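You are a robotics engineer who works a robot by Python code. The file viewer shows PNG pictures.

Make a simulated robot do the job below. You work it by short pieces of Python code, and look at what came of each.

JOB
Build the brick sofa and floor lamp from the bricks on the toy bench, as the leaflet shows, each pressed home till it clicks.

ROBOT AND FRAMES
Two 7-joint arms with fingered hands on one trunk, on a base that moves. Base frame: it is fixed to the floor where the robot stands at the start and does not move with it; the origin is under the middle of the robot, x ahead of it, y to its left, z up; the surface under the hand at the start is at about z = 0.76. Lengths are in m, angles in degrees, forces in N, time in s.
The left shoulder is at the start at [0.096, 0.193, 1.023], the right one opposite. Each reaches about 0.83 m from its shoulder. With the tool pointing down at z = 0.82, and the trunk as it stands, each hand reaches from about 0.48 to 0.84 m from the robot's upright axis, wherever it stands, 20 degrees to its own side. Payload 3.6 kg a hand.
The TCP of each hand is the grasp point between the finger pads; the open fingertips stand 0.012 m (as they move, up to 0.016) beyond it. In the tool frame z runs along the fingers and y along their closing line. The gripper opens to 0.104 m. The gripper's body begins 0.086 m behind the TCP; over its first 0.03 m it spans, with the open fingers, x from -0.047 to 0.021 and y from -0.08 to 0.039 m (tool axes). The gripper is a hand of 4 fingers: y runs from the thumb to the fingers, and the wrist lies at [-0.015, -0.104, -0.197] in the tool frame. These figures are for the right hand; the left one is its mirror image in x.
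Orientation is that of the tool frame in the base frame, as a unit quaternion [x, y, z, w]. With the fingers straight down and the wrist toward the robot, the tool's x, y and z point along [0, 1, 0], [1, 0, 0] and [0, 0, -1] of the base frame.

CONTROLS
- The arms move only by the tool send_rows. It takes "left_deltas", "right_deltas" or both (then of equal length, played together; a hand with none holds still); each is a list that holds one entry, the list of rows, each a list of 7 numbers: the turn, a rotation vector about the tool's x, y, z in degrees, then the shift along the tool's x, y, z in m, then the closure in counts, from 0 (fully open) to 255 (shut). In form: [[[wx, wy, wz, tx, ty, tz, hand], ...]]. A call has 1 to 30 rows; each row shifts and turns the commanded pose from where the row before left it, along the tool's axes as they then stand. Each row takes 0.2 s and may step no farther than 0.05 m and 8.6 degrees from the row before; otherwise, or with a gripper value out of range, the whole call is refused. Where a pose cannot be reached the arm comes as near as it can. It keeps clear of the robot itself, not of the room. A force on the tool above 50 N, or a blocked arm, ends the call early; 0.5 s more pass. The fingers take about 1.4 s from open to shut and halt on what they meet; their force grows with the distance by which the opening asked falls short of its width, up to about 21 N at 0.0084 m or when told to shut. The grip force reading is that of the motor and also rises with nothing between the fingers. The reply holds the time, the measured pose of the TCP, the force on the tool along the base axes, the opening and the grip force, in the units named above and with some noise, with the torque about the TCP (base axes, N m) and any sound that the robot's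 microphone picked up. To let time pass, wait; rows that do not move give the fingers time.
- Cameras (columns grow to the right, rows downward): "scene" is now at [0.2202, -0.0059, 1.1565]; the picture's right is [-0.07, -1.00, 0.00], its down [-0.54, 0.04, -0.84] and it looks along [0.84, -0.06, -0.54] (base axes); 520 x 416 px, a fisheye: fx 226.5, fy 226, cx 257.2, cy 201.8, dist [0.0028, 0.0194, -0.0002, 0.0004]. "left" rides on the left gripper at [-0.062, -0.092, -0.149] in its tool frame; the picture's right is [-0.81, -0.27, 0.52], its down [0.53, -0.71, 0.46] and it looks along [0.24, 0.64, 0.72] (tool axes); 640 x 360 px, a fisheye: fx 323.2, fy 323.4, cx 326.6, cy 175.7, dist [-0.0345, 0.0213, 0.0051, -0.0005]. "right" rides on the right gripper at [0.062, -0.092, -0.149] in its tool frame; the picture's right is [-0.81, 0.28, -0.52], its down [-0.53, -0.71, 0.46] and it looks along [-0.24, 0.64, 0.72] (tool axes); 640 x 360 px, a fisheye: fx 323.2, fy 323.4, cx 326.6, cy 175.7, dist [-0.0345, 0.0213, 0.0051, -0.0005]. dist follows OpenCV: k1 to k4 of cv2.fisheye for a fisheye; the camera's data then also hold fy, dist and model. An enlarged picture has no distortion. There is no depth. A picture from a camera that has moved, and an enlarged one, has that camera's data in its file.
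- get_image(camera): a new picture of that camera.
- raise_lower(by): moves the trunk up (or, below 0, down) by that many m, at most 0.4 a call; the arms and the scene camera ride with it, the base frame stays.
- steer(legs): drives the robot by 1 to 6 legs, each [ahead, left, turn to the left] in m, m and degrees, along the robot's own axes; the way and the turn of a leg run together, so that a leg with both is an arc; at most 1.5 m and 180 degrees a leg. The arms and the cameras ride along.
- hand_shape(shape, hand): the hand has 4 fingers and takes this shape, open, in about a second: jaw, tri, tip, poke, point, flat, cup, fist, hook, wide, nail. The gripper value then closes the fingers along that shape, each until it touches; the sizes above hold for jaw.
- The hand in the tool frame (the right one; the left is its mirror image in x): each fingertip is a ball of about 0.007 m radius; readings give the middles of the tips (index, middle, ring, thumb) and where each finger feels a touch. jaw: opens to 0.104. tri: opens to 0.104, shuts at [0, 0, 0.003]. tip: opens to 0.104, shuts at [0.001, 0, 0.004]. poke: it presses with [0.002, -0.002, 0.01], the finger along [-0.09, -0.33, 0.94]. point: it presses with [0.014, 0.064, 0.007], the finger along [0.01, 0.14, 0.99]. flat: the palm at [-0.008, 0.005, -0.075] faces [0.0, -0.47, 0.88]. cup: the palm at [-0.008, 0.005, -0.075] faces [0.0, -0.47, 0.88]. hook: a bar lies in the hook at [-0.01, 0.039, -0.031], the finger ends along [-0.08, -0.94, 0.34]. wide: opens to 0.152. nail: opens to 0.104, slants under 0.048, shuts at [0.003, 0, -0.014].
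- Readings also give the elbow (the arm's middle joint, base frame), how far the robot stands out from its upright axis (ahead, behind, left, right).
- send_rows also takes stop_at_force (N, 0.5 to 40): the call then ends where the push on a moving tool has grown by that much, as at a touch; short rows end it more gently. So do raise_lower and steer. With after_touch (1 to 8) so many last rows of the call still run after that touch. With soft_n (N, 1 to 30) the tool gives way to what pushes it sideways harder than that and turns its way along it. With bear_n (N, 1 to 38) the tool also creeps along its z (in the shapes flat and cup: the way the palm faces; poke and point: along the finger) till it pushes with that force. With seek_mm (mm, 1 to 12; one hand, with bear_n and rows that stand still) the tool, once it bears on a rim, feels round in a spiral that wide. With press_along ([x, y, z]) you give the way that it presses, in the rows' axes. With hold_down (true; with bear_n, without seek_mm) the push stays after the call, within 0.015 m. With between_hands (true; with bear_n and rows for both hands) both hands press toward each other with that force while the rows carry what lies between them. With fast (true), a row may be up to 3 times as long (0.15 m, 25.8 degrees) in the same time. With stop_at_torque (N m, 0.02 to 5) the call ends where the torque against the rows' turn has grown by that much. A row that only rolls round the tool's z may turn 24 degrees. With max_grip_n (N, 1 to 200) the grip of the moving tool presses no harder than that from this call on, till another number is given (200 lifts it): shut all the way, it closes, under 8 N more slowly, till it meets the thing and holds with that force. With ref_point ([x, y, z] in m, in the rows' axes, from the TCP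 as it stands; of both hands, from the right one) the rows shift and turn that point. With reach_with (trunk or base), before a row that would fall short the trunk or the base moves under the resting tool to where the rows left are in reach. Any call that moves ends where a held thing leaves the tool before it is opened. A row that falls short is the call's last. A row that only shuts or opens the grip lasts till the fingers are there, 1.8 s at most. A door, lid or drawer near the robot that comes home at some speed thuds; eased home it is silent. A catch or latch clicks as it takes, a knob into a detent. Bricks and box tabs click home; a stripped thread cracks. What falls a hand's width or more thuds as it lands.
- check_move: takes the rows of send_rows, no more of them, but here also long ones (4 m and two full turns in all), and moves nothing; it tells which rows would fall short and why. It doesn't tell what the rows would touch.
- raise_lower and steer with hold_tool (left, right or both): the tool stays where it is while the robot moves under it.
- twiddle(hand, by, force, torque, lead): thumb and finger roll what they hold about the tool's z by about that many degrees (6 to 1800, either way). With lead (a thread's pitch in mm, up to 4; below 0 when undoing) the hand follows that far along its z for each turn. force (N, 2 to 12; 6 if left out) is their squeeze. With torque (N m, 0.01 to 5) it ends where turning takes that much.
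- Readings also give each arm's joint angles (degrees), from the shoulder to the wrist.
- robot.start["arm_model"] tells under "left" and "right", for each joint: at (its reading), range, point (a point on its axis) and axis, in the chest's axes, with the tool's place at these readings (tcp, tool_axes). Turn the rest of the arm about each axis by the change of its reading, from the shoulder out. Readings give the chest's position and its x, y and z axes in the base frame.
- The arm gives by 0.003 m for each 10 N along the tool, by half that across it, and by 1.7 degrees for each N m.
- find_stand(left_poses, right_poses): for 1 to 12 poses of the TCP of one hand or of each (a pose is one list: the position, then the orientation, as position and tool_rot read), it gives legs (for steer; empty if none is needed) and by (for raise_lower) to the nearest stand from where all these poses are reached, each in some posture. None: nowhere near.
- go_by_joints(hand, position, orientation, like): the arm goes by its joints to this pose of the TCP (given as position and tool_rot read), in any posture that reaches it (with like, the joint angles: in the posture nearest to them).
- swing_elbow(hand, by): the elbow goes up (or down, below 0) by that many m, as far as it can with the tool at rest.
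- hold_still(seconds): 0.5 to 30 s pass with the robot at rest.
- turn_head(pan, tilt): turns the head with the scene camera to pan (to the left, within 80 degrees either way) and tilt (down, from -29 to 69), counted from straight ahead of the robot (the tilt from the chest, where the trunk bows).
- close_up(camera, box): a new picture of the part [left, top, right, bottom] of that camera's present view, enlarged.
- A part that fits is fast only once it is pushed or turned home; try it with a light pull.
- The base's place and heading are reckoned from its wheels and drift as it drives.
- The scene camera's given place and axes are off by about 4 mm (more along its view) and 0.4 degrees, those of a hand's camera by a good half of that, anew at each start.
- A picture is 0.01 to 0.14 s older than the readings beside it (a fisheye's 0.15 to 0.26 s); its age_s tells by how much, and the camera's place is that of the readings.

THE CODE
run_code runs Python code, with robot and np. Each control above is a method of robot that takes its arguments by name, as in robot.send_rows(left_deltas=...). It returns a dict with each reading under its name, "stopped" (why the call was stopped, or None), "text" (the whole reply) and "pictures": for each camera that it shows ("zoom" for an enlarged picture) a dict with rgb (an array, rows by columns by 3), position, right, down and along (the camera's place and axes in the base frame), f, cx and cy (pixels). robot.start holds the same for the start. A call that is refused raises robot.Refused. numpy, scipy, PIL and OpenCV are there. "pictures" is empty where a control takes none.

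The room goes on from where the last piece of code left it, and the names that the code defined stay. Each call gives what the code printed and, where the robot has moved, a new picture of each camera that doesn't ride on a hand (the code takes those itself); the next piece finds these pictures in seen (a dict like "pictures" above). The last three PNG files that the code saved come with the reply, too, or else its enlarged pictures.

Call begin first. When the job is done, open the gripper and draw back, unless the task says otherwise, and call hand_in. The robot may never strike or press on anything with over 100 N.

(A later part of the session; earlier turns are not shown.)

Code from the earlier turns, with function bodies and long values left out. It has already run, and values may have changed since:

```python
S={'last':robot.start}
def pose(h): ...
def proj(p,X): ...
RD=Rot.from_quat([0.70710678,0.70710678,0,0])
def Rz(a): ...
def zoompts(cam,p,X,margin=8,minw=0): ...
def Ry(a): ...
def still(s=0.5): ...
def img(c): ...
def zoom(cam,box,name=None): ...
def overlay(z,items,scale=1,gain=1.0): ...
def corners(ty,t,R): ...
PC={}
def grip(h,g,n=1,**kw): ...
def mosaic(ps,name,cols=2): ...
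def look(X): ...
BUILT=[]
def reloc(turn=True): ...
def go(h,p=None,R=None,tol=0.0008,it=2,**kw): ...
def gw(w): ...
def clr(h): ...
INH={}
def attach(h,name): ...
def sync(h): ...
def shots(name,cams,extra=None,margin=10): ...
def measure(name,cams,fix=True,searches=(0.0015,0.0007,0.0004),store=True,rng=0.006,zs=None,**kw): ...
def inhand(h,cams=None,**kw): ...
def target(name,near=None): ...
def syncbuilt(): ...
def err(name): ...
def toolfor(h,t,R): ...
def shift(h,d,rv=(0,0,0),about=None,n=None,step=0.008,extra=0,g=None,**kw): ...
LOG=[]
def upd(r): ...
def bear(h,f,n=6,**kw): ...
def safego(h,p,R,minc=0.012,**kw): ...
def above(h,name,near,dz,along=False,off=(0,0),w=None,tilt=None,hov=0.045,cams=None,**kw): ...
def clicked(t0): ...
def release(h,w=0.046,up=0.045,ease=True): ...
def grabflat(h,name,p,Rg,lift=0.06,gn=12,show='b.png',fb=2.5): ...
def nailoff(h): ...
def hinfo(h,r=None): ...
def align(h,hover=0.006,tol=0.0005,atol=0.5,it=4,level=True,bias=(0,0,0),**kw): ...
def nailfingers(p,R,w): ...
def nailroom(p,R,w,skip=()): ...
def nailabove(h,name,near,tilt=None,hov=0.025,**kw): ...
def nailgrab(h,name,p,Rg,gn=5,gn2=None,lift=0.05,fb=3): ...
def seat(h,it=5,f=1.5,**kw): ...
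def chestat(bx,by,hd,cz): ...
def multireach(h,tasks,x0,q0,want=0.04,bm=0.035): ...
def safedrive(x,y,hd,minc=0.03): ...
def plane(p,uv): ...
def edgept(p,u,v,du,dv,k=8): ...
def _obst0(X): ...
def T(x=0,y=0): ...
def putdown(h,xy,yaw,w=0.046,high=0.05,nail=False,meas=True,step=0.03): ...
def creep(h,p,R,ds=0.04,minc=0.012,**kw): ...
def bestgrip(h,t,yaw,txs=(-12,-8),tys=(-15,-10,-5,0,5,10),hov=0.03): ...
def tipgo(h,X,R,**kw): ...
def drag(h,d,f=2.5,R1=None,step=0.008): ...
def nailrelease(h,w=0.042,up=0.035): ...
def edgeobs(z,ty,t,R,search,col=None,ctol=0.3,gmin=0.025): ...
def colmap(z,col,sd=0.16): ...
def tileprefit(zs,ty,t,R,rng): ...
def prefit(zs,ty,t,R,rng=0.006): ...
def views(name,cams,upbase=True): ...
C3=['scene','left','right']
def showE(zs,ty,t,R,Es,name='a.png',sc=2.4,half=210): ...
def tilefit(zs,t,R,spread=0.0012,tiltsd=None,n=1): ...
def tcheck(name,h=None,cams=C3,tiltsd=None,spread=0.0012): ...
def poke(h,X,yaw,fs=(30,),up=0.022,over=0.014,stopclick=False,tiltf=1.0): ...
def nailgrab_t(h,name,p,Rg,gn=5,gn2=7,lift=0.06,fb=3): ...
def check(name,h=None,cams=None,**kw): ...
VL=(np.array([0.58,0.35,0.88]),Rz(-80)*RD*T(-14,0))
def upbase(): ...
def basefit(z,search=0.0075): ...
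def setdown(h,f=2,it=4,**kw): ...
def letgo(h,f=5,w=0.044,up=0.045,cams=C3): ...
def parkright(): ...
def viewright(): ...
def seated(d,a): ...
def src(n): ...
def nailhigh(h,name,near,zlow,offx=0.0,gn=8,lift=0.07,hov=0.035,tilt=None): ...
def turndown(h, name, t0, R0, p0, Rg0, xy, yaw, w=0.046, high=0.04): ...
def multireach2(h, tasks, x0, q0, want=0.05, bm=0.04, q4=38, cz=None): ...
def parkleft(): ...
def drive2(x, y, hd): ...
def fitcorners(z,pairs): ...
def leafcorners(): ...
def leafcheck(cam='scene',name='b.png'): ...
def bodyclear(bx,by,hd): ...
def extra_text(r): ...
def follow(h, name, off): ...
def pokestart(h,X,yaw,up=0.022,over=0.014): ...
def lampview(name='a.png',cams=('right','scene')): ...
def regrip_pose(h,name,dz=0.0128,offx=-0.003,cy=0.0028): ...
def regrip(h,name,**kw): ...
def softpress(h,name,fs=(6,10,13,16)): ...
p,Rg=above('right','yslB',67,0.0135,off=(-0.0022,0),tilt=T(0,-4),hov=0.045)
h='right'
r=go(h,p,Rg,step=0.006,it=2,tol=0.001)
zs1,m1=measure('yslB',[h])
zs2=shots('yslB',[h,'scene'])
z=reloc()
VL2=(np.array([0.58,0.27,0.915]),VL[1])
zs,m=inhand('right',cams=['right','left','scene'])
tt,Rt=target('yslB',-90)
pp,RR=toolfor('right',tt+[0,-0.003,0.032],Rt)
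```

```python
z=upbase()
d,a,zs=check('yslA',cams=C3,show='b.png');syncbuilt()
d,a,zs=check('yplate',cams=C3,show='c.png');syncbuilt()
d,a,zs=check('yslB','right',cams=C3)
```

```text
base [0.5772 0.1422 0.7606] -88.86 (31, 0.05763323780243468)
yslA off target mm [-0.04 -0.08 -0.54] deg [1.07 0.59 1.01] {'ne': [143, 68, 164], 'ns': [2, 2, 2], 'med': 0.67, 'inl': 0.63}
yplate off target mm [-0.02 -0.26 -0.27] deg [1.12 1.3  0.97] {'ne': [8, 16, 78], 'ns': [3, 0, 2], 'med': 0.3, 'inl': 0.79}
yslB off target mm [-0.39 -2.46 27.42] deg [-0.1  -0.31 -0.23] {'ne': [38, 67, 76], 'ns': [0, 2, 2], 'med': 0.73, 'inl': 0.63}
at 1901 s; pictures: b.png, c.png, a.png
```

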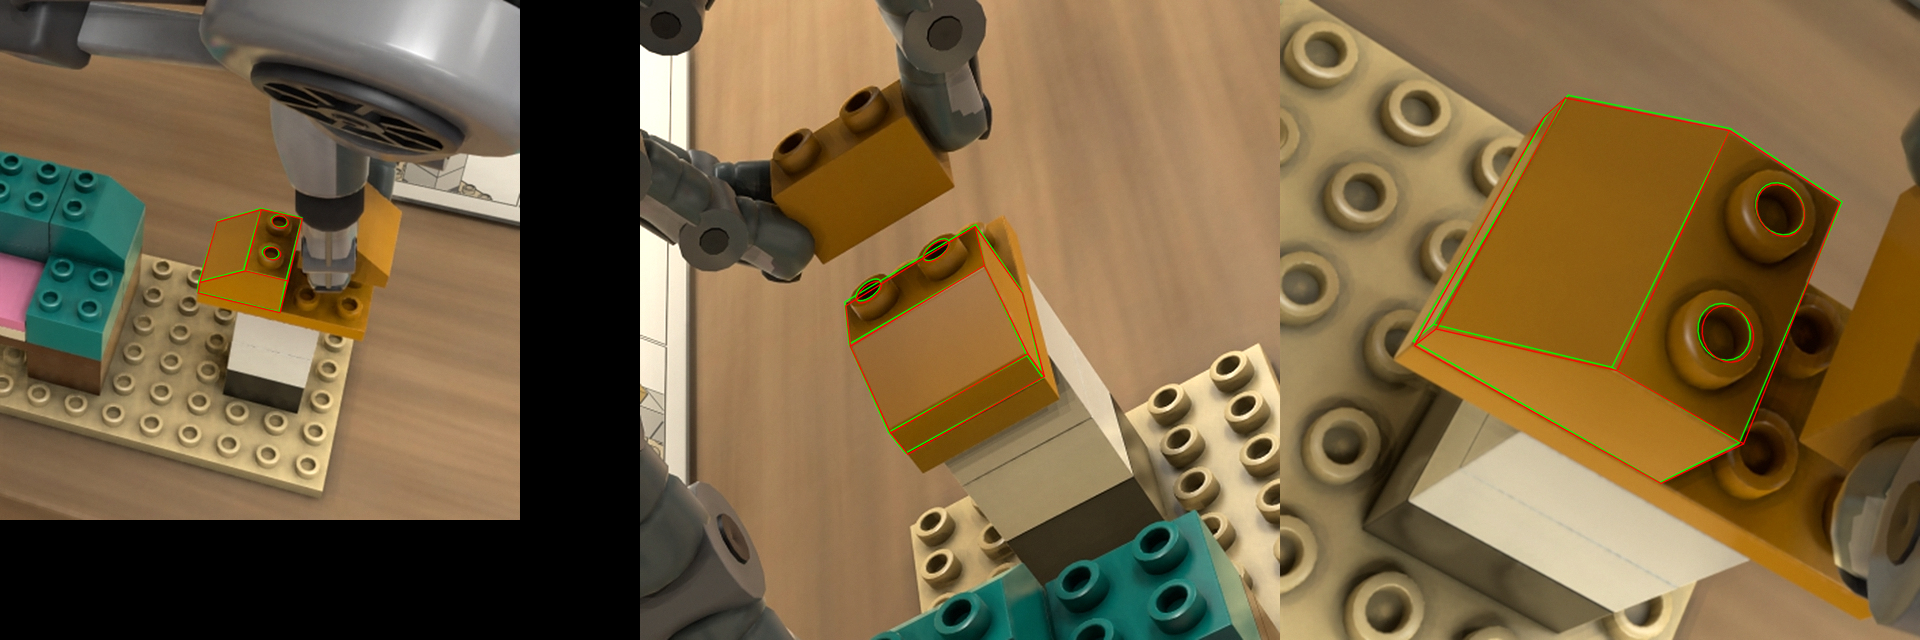

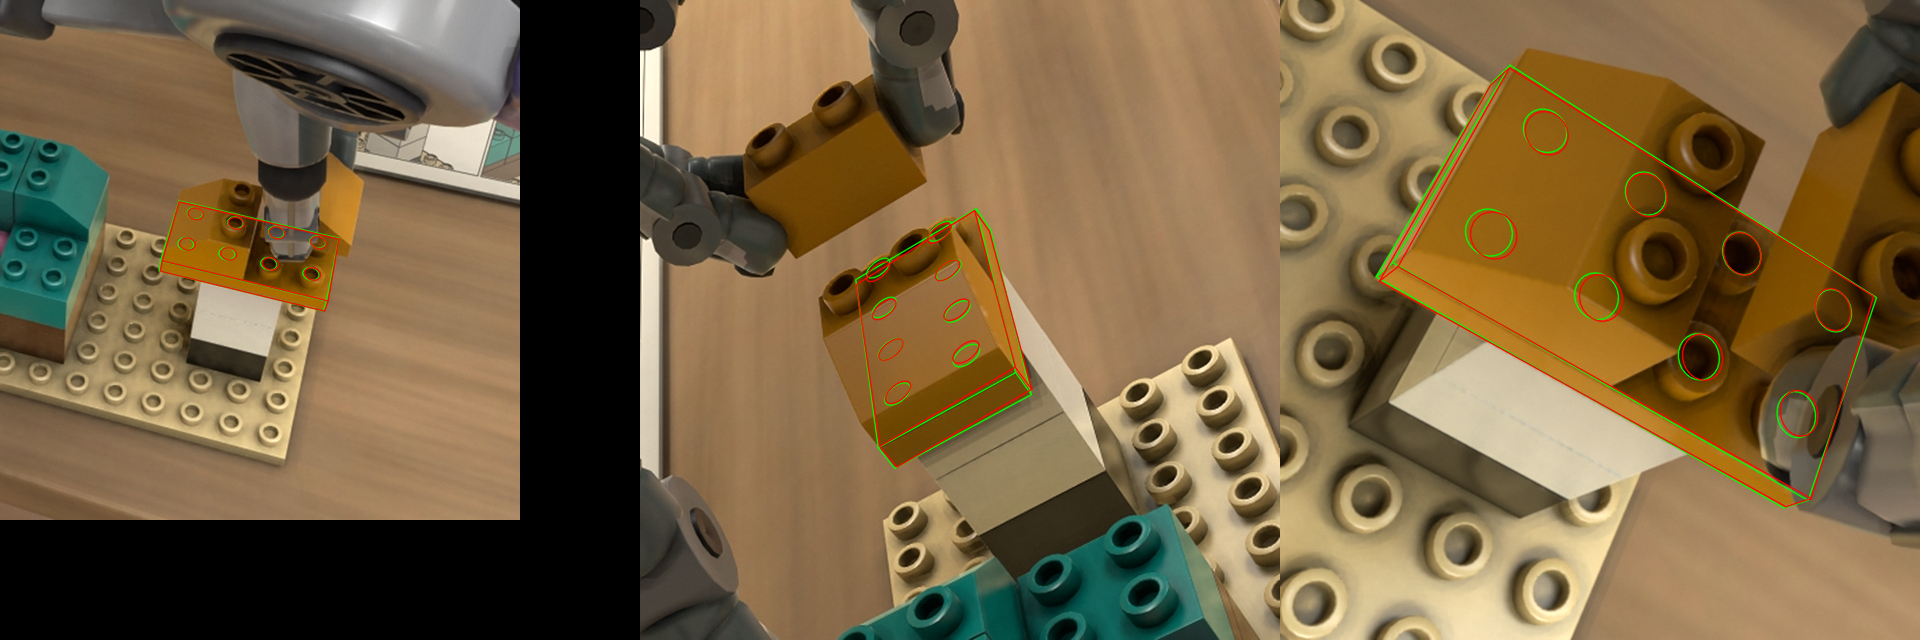

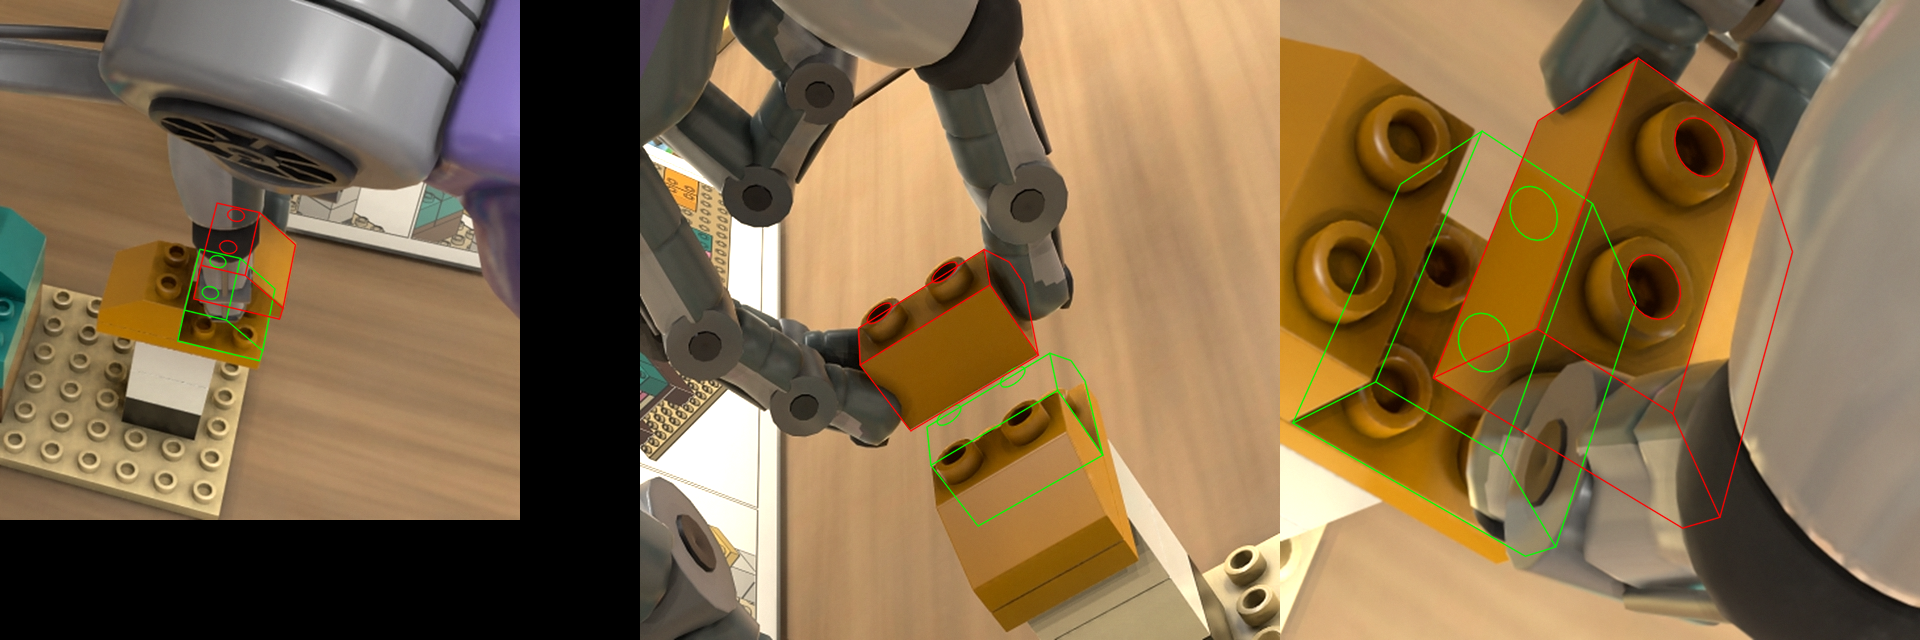

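```python
d,a=err('yslB');shift('right',[-d[0],0.0005,0.0075-d[2]],[0,0,0.6],about=PC['yslB'][1],step=0.003,stop_at_force=3);still()
d,a=align('right',hover=0.007,bias=(0,-0.0007,0),it=2,cams=C3,tol=0.0006,atol=1.2)
ok=setdown('right',f=1.5,cams=C3)
```

```text
yslB off target mm [ 0.9  -1.85  7.5 ] deg [ 0.99 -0.08  0.16] {'ne': [44, 56, 60], 'ns': [0, 2, 2], 'med': 0.68, 'inl': 0.59}
yslB off target mm [-0.66 -0.58  7.46] deg [-0.45 -0.34 -0.37] {'ne': [35, 56, 60], 'ns': [0, 2, 2], 'med': 0.62, 'inl': 0.69}
yslB off target mm [0.07 0.31 6.6 ] deg [ 0.05 -0.17 -0.62] {'ne': [38, 57, 56], 'ns': [0, 2, 2], 'med': 0.72, 'inl': 0.61}
bear 1.5 moved [ 0.9  0.6 -2.4] F [0.9, 0.3, 0.1] T [0.02, 0.01, -0.04] None
yslB off target mm [0.14 0.01 3.22] deg [-1.07 -0.06  0.17] {'ne': [40, 61, 51], 'ns': [0, 2, 2], 'med': 0.62, 'inl': 0.64}
seated True
at 1908 s; pictures: scene, a.png
```

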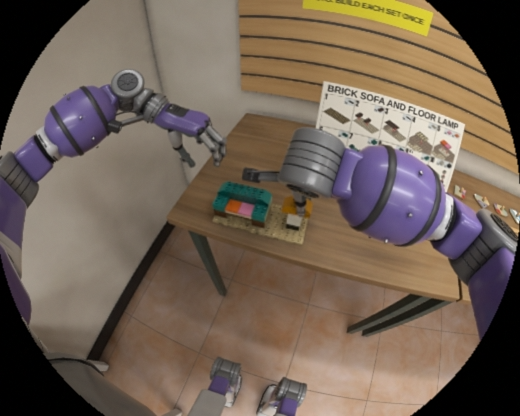

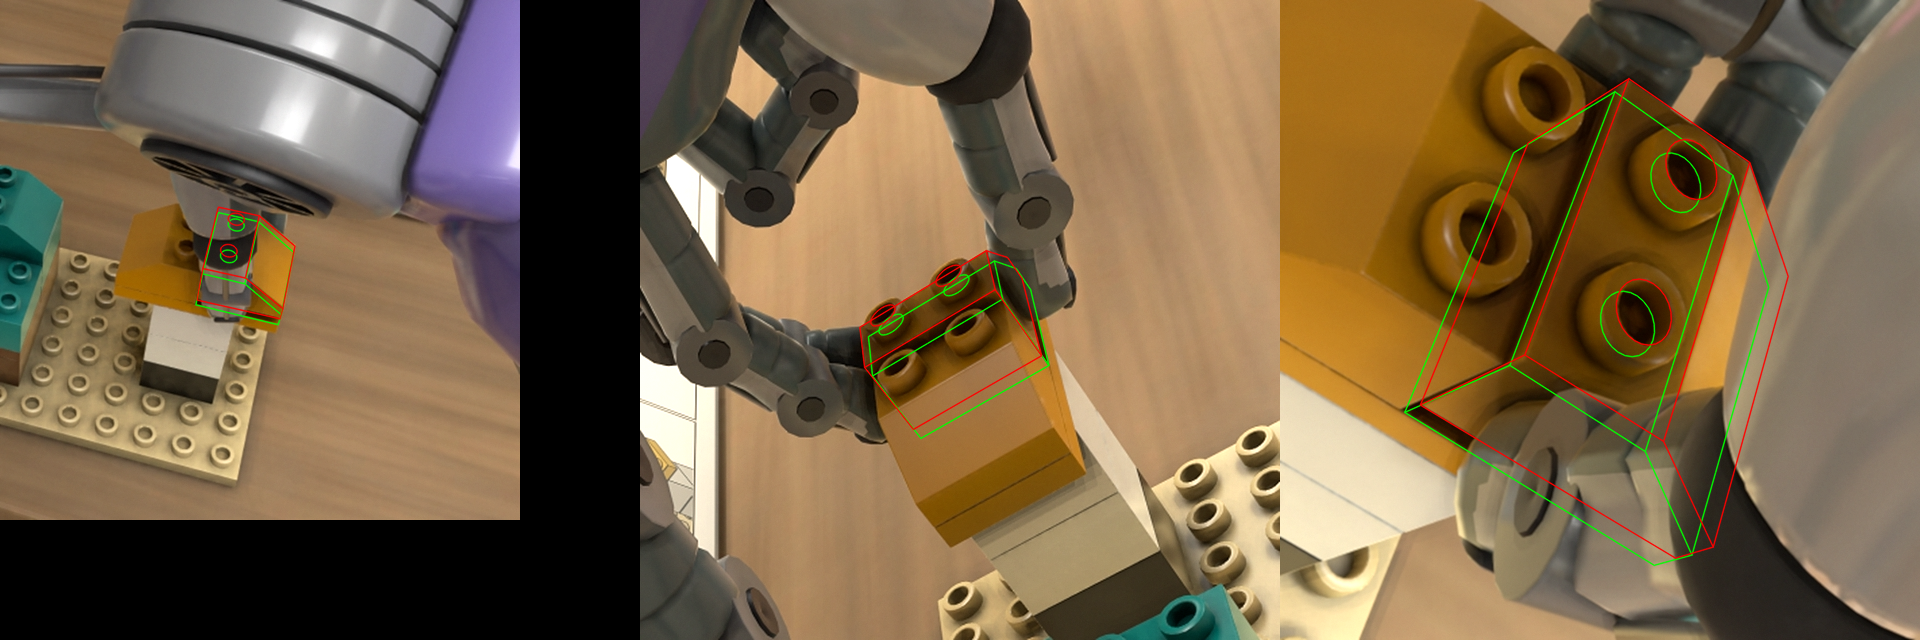

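```python
t0=S['last']['clock']
for f in (6,10,13,16,19):
    r=bear('right',f,n=7);d,a,zs=check('yslB','right',cams=C3)
    if clicked(t0) or r['stopped'] or np.linalg.norm(a[:2])>7 or np.linalg.norm(d[:2])>0.0018 or r['right_mean force'][1]>2.5: break
hinfo('right')
```

```text
bear 6 moved [ 1.1 -0.8 -0.8] F [-0.9, 0.2, 5.5] T [-0.02, 0.02, 0.02] None
yslB off target mm [ 0.14 -0.15  2.83] deg [-1.63 -0.02  0.1 ] {'ne': [43, 56, 52], 'ns': [0, 2, 2], 'med': 0.77, 'inl': 0.55}
bear 10 moved [-1.7 -0.6 -0.3] F [-1.1, 0.0, 9.8] T [-0.03, 0.0, -0.02] None
yslB off target mm [ 0.2  -0.1   2.44] deg [-1.72 -0.13  0.04] {'ne': [44, 54, 52], 'ns': [0, 2, 2], 'med': 0.37, 'inl': 0.64}
bear 13 moved [ 1.4  0.5 -2.7] F [-1.9, -0.2, 12.8] T [-0.01, 0.07, 0.0] None
yslB off target mm [-0.26  0.91  0.33] deg [0.02 0.12 0.47] {'ne': [51, 43, 51], 'ns': [0, 2, 2], 'med': 0.86, 'inl': 0.55}
  >> 1914.5 ['heard: click']
bear 16 moved [-1.1  0.9 -1.9] F [-0.9, -0.1, 15.4] T [0.02, 0.05, 0.01] None
yslB off target mm [ 0.86  0.39 -1.03] deg [ 1.29 -0.21  1.67] {'ne': [58, 40, 33], 'ns': [0, 0, 2], 'med': 0.76, 'inl': 0.59}
 w 0.0257 gf 21.1 F [-1.95, -0.69, 14.94] tips [[0.0085, 0.0192, 0.003], [-0.0085, 0.0195, 0.0025], [-0.0251, -0.0042, -0.066], [0.0008, -0.0221, 0.0029]] touch [[0.0091, 0.0152, 0.003], [-0.0077, 0.0159, 0.0021], None, [-0.0002, -0.0178, 0.0029]]
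at 1915 s; pictures: scene, a.png
```

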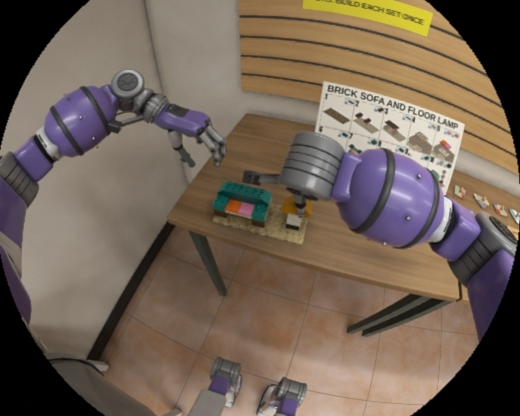

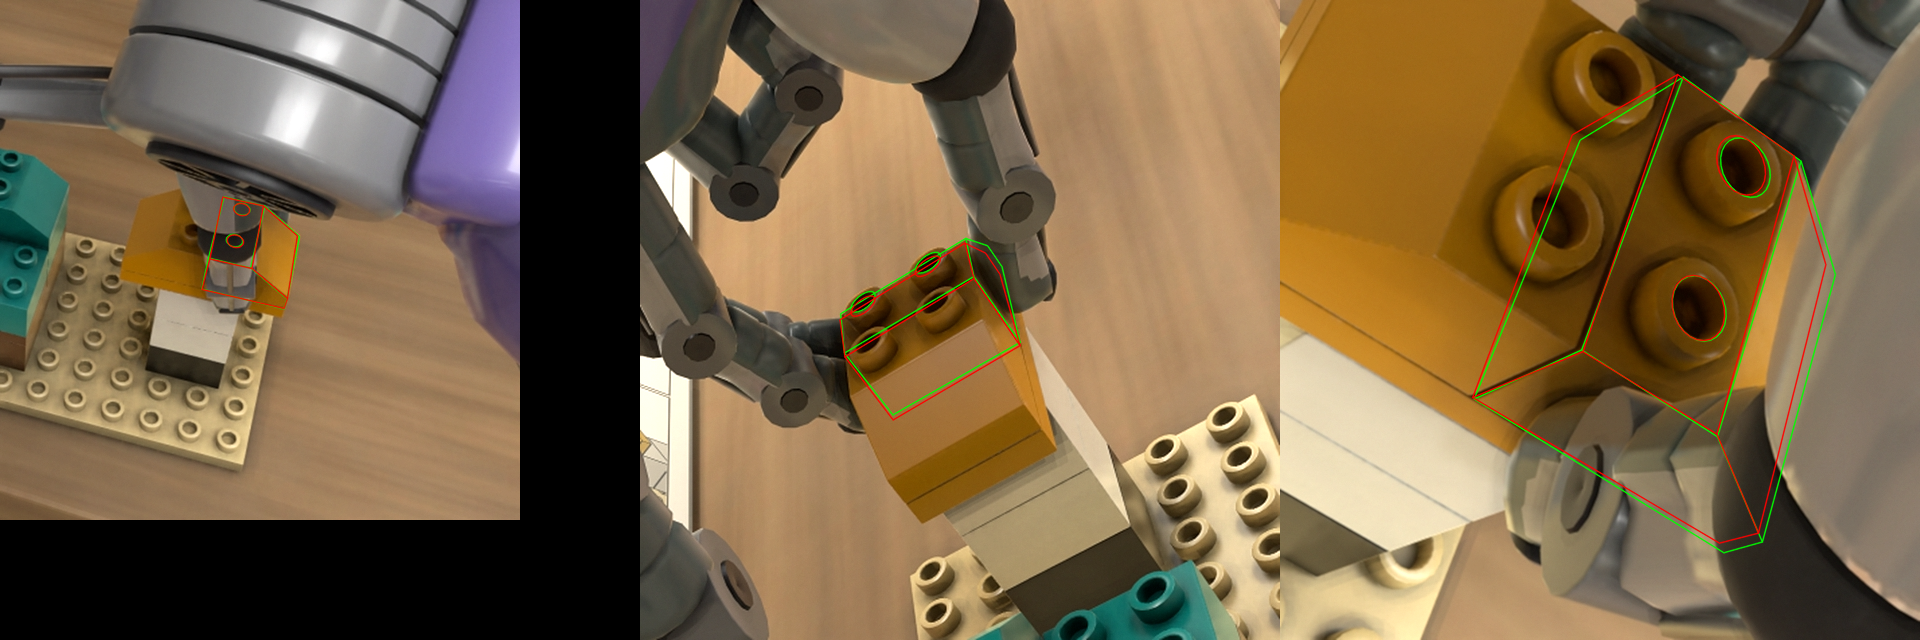

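```python
bear('right',7,n=5)
release('right',w=0.05,up=0.05)
tt,Rt=target('yslB',-90);PC['yslB']=['s22',tt,Rt]
d,a,zs=check('yslB',cams=C3)
if abs(d[2])<0.0009: BUILT.append('yslB');syncbuilt()
print(BUILT,len(BUILT))
for l in LOG:
    if l[1]!=['stops so far: 1']: print(l)
```

```text
bear 7 moved [ 0.5 -1.8  2.1] F [-0.1, -0.5, 6.3] T [0.03, 0.04, 0.04] None
bear 1.5 moved [-0.2 -0.2  0.4] F [-0.1, 0.8, 2.6] T [0.02, 0.01, 0.05] None
yslB off target mm [ 0.27 -0.28 -0.21] deg [-0.56 -0.31  0.52] {'ne': [13, 89, 144], 'ns': [0, 2, 2], 'med': 0.83, 'inl': 0.58}
['brownA', 'brownB', 'plateA', 'plateB', 'tan', 'orange', 'pink', 'tealA', 'tealC', 't22A', 't22B', 'tealB', 'tslA', 'tslB', 'black', 'white2', 'white1', 'yplate', 'yslA', 'yslB'] 20
(229.7, ['heard: click'])
(274.5, ['heard: click'])
(295.6, ['stopped in row 4 (left hand): the held thing left the tool; the commanded pose is now the measured one'])
(356.3, ['heard: click'])
(461.2, ['heard: click'])
(515.9, ['left hand out of reach, approached as far as the arm can: row 3 (row 3: joint 4 at its end (1 is at the shoulder); short by 0.006 m and 0.0 degrees)'])
(732.4, ['heard: click'])
(815.1, ['heard: click'])
(875.1, ['heard: click'])
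(944.7, ['heard: click'])
(1021.7, ['heard: click'])
(1074.7, ['heard: click'])
(1088.6, ['left hand out of reach, approached as far as the arm can: row 1 (row 1: the arm is stretched; short by 0.005 m and 0.0 degrees)'])
(1167.4, ['heard: click'])
(1209.0, ['heard: click'])
(1313.4, ['heard: click'])
(1383.4, ['heard: click'])
(1444.5, ['heard: click'])
(1500.5, ['heard: click'])
(1547.3, ['stops so far: 1', "stopped in leg 1: the robot was blocked (the scanner: something stands in the base's way); the commanded pose is now the measured one"])
(1655.8, ['heard: click'])
(1768.7, ['heard: click'])
(1843.2, ['heard: click'])
(1914.5, ['heard: click'])
at 1922 s; pictures: scene, a.png
```

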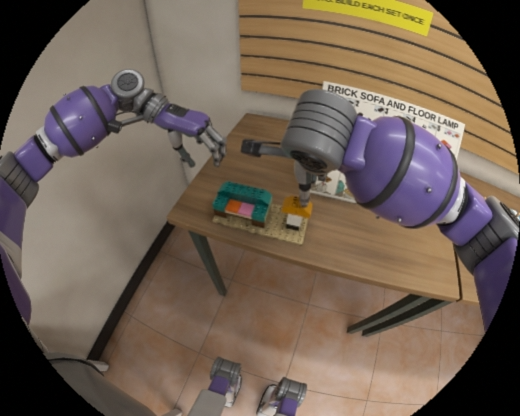

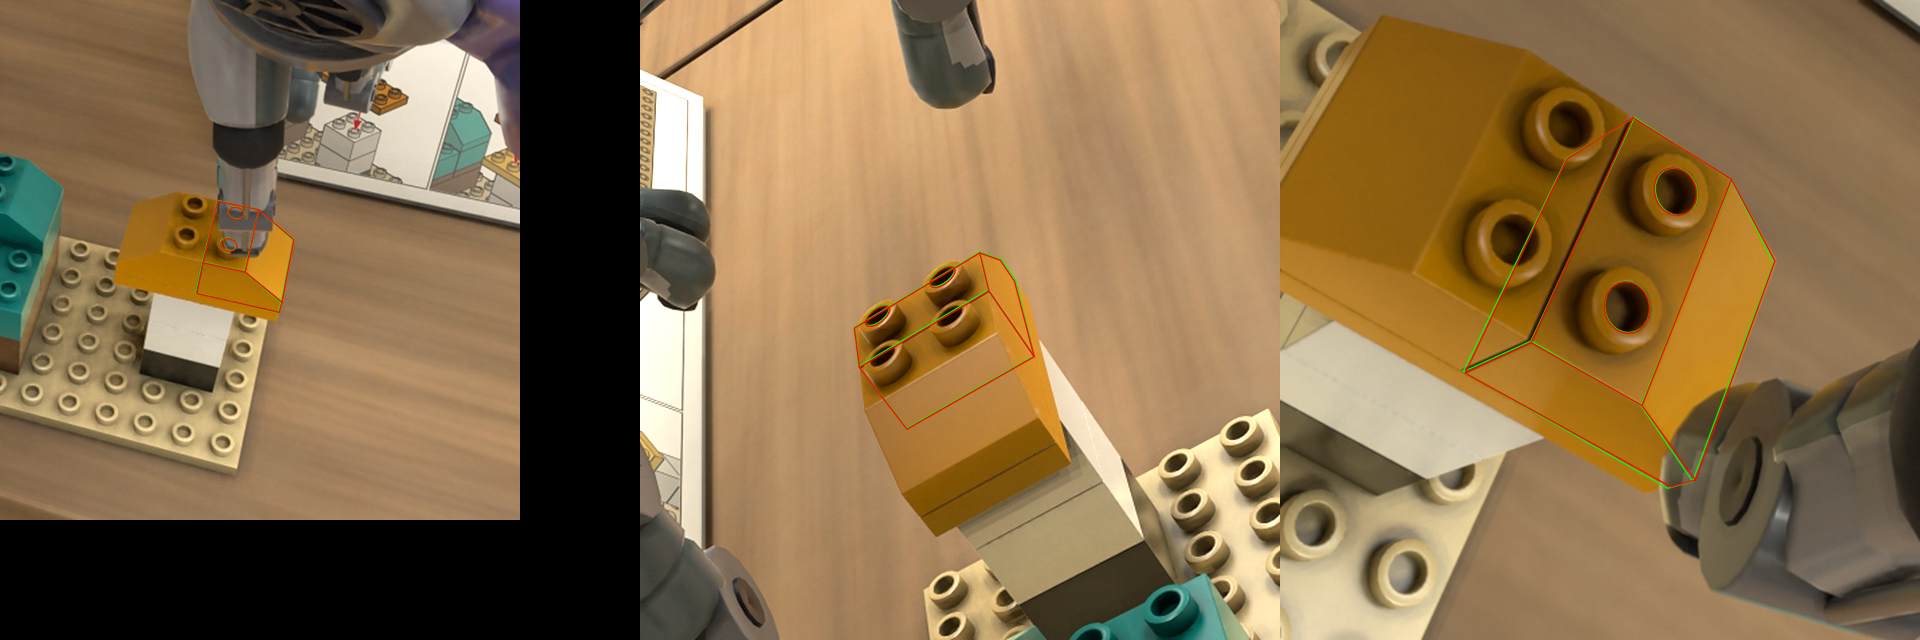

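```python
p,R=pose('right');safego('right',[0.575,-0.05,0.92],Rz(25)*RD,it=0)
safego('right',[0.56,-0.14,0.84],Rz(85)*RD*T(-15,0),it=0)
safego('left',[0.58,0.40,0.85],Rz(-85)*RD*T(-15,0),it=0)
z=upbase()
X=np.vstack([corners(*PC[n]) for n in ['base','tealB','yslA','yslB','tslA']])
ims=[]
for c in ('left','scene','right'):
    zz=zoompts(c,img(c),X,margin=4);ims.append(zz['rgb'])
mosaic(ims,'a.png',3)
ims=[]
for c,ns in (('scene',['brownA','tslA','t22A','tealB']),('scene',['brownB','tslB','t22B','tealB']),('scene',['black','yslA','yslB']),('right',['black','yslA','yslB'])):
    X=np.vstack([corners(*PC[n]) for n in ns]);ims.append(zoompts(c,img(c),X,margin=3)['rgb'])
mosaic(ims,'b.png',2)
```

```text
base [0.5773 0.142  0.7606] -88.85 (31, 0.06876485994848736)
at 1928 s; pictures: scene, a.png, b.png
```

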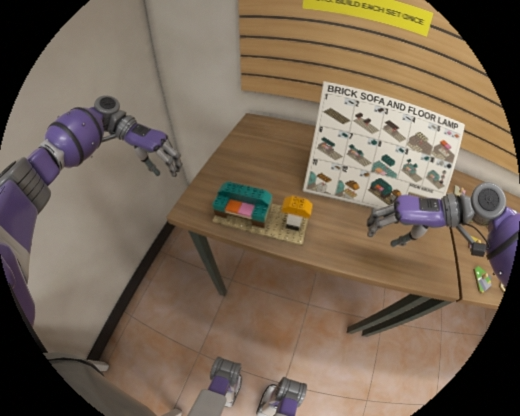

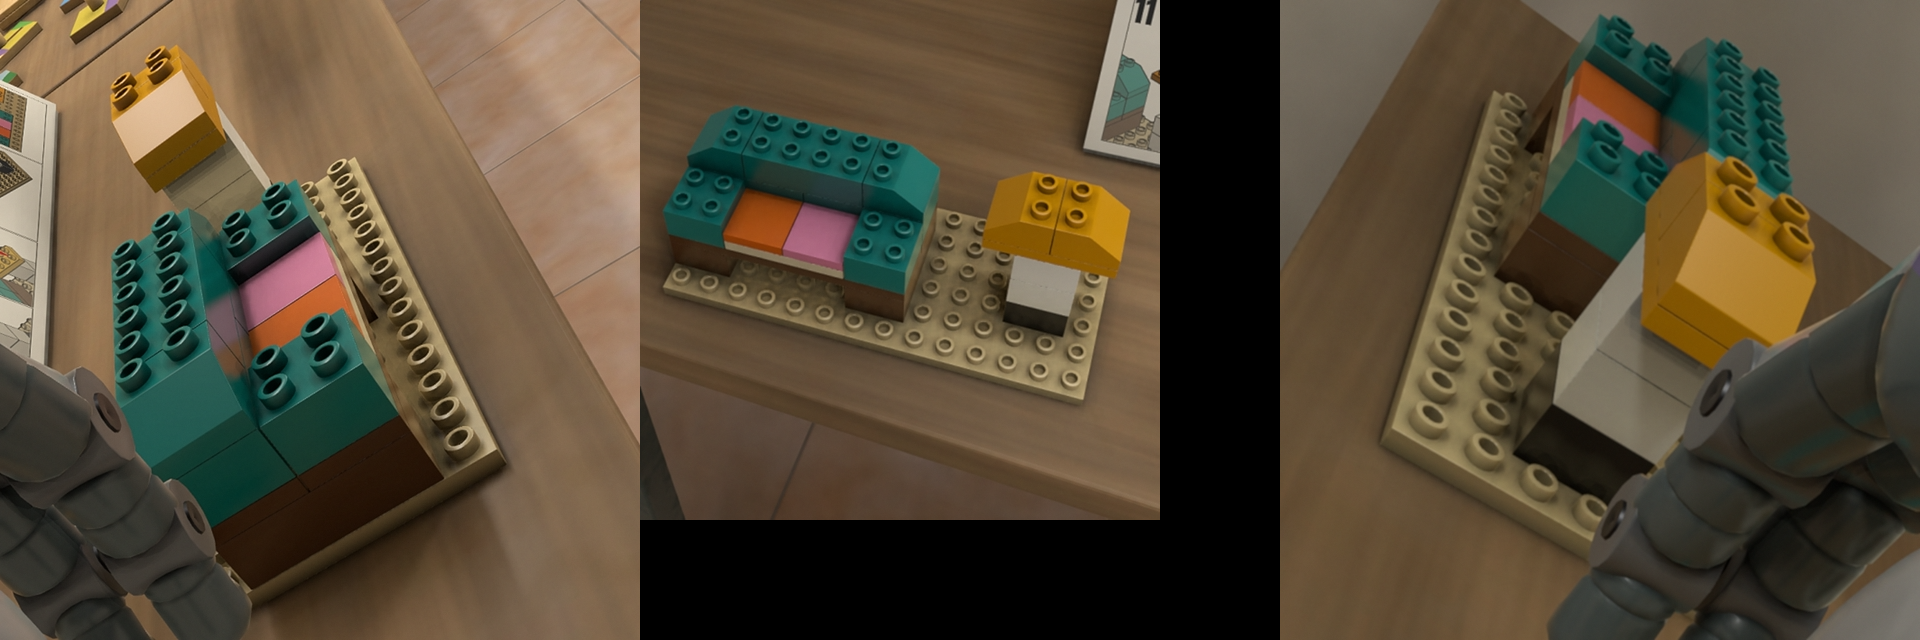

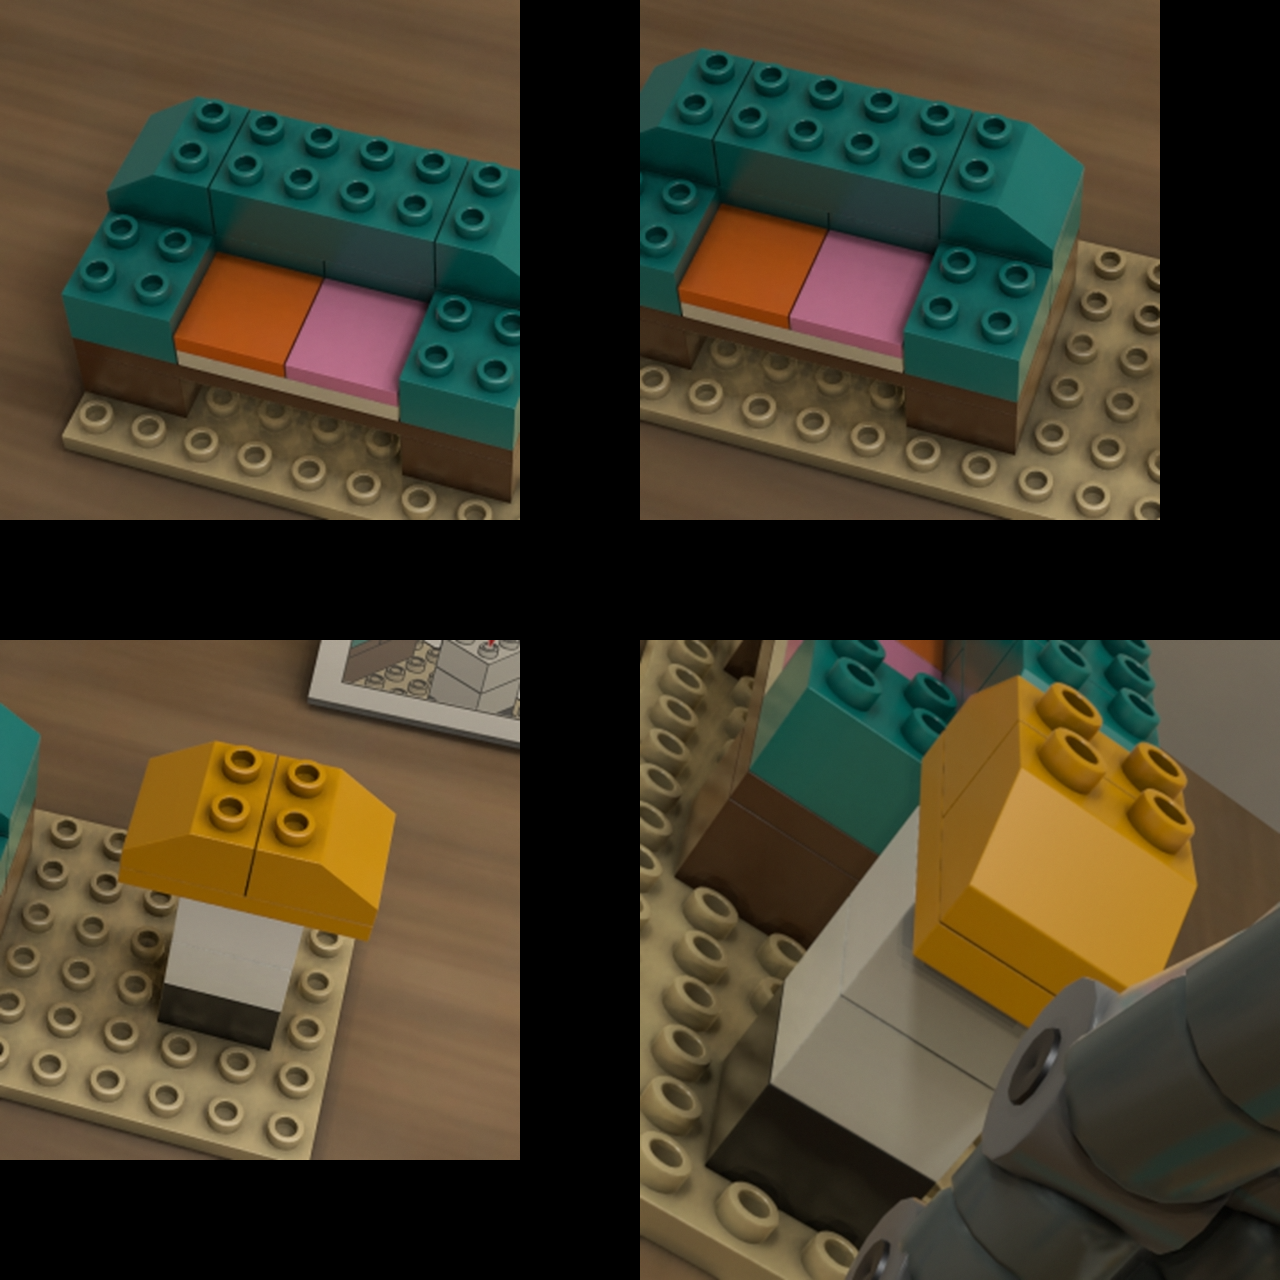

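```python
safego('right',[0.52,-0.25,0.92],Rz(50)*RD,it=0);parkright();parkleft()
grip('left',0,max_grip_n=200);grip('right',0,max_grip_n=200);still()
look([0.72,-0.08,0.84]);p=img('scene')
X=leafcorners();uv=proj(p,X);lo=uv.min(0);hi=uv.max(0);w=(hi-lo)
za=zoom('scene',[lo[0],lo[1],lo[0]+w[0]*0.58,lo[1]+w[1]*0.72]);zb=zoom('scene',[lo[0]+w[0]*0.42,lo[1],hi[0],lo[1]+w[1]*0.72])
from PIL import Image
def big(a,k=1.8): im=Image.fromarray(a);return np.array(im.resize((int(im.width*k),int(im.height*k)),Image.LANCZOS))
mosaic([big(za['rgb']),big(zb['rgb'])],'a.png',2)
upd(robot.turn_head(pan=-4.,tilt=33.));still();p=img('scene')
mosaic([big(robot.start['pictures']['scene']['rgb']),big(p['rgb'])],'b.png',2)
print(S['last']['left_grip_width'],S['last']['right_grip_width'],pose('left')[0],pose('right')[0])
```

```text
0.0974 0.1016 [0.3685 0.3924 0.932 ] [ 0.366  -0.3468  0.9302]
at 1949 s; pictures: scene, a.png, b.png
```

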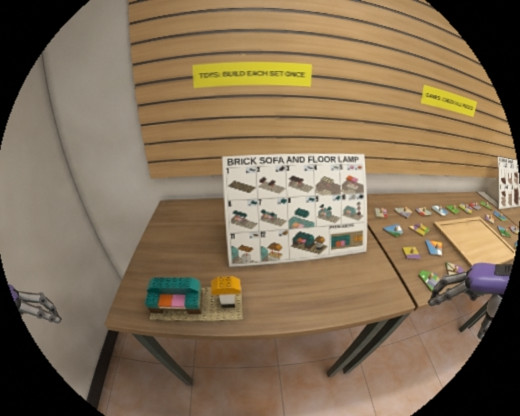

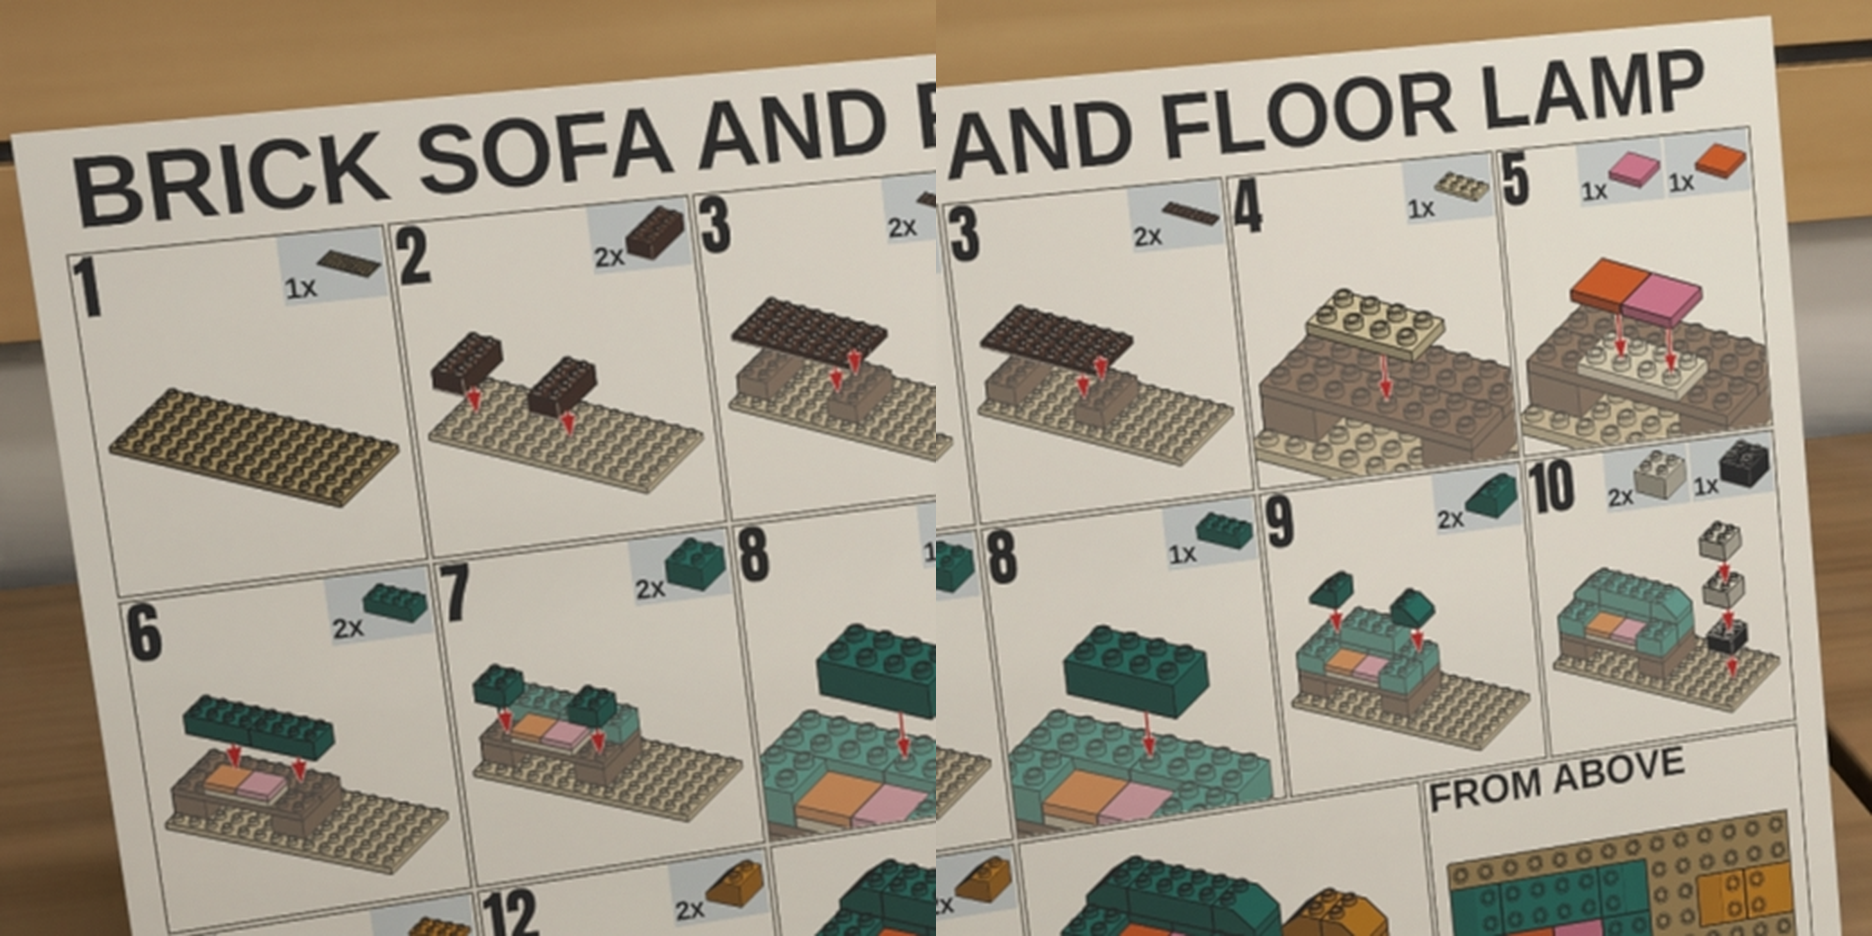

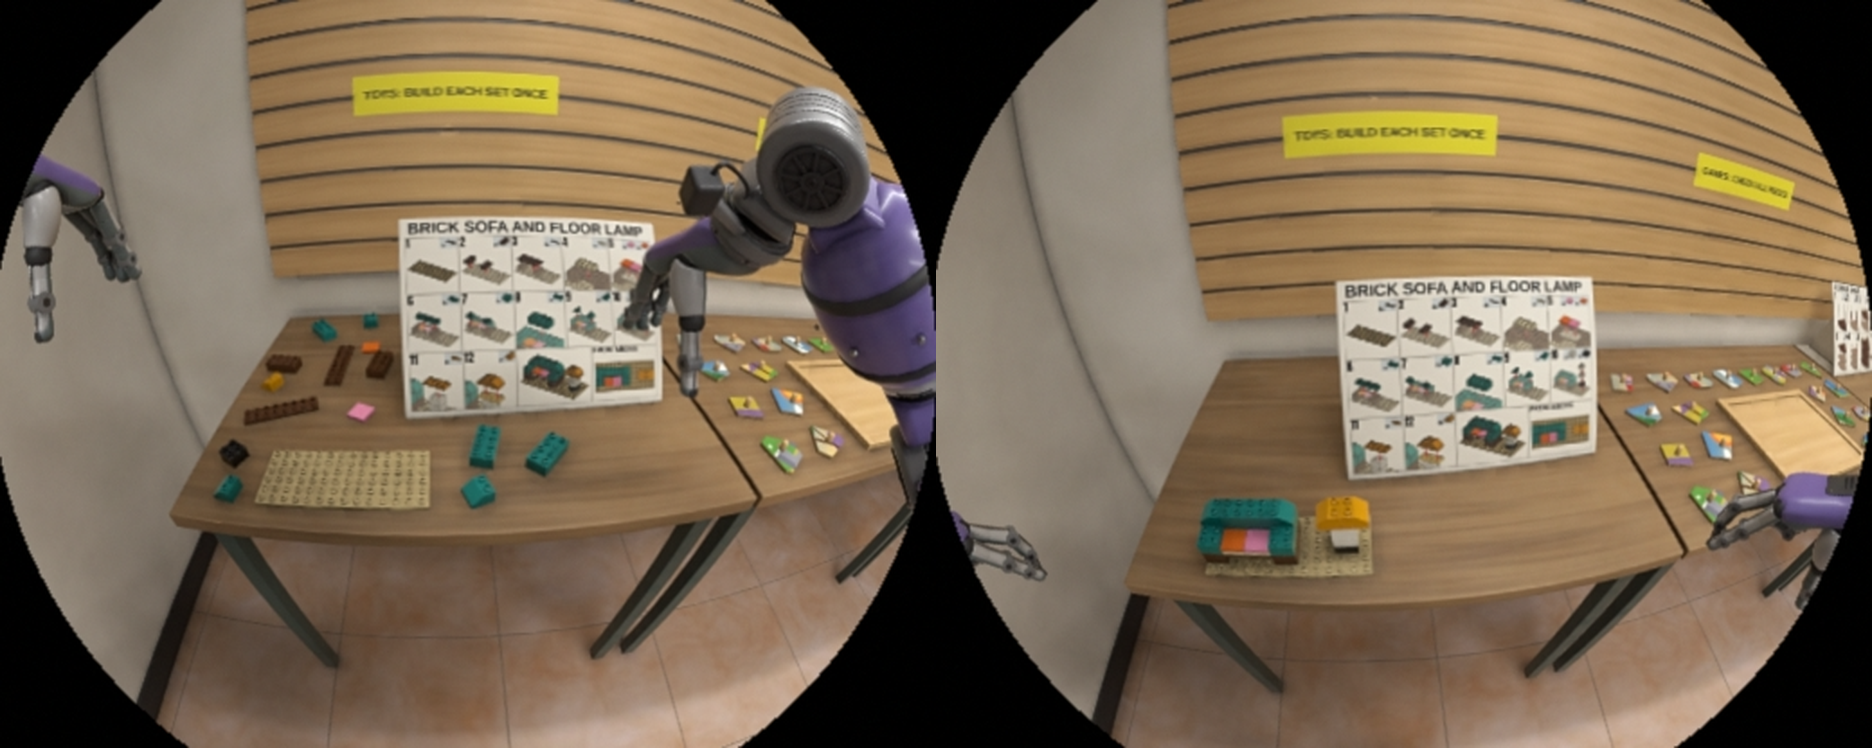

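Request:
hand_in()

```text
Handed in.
```

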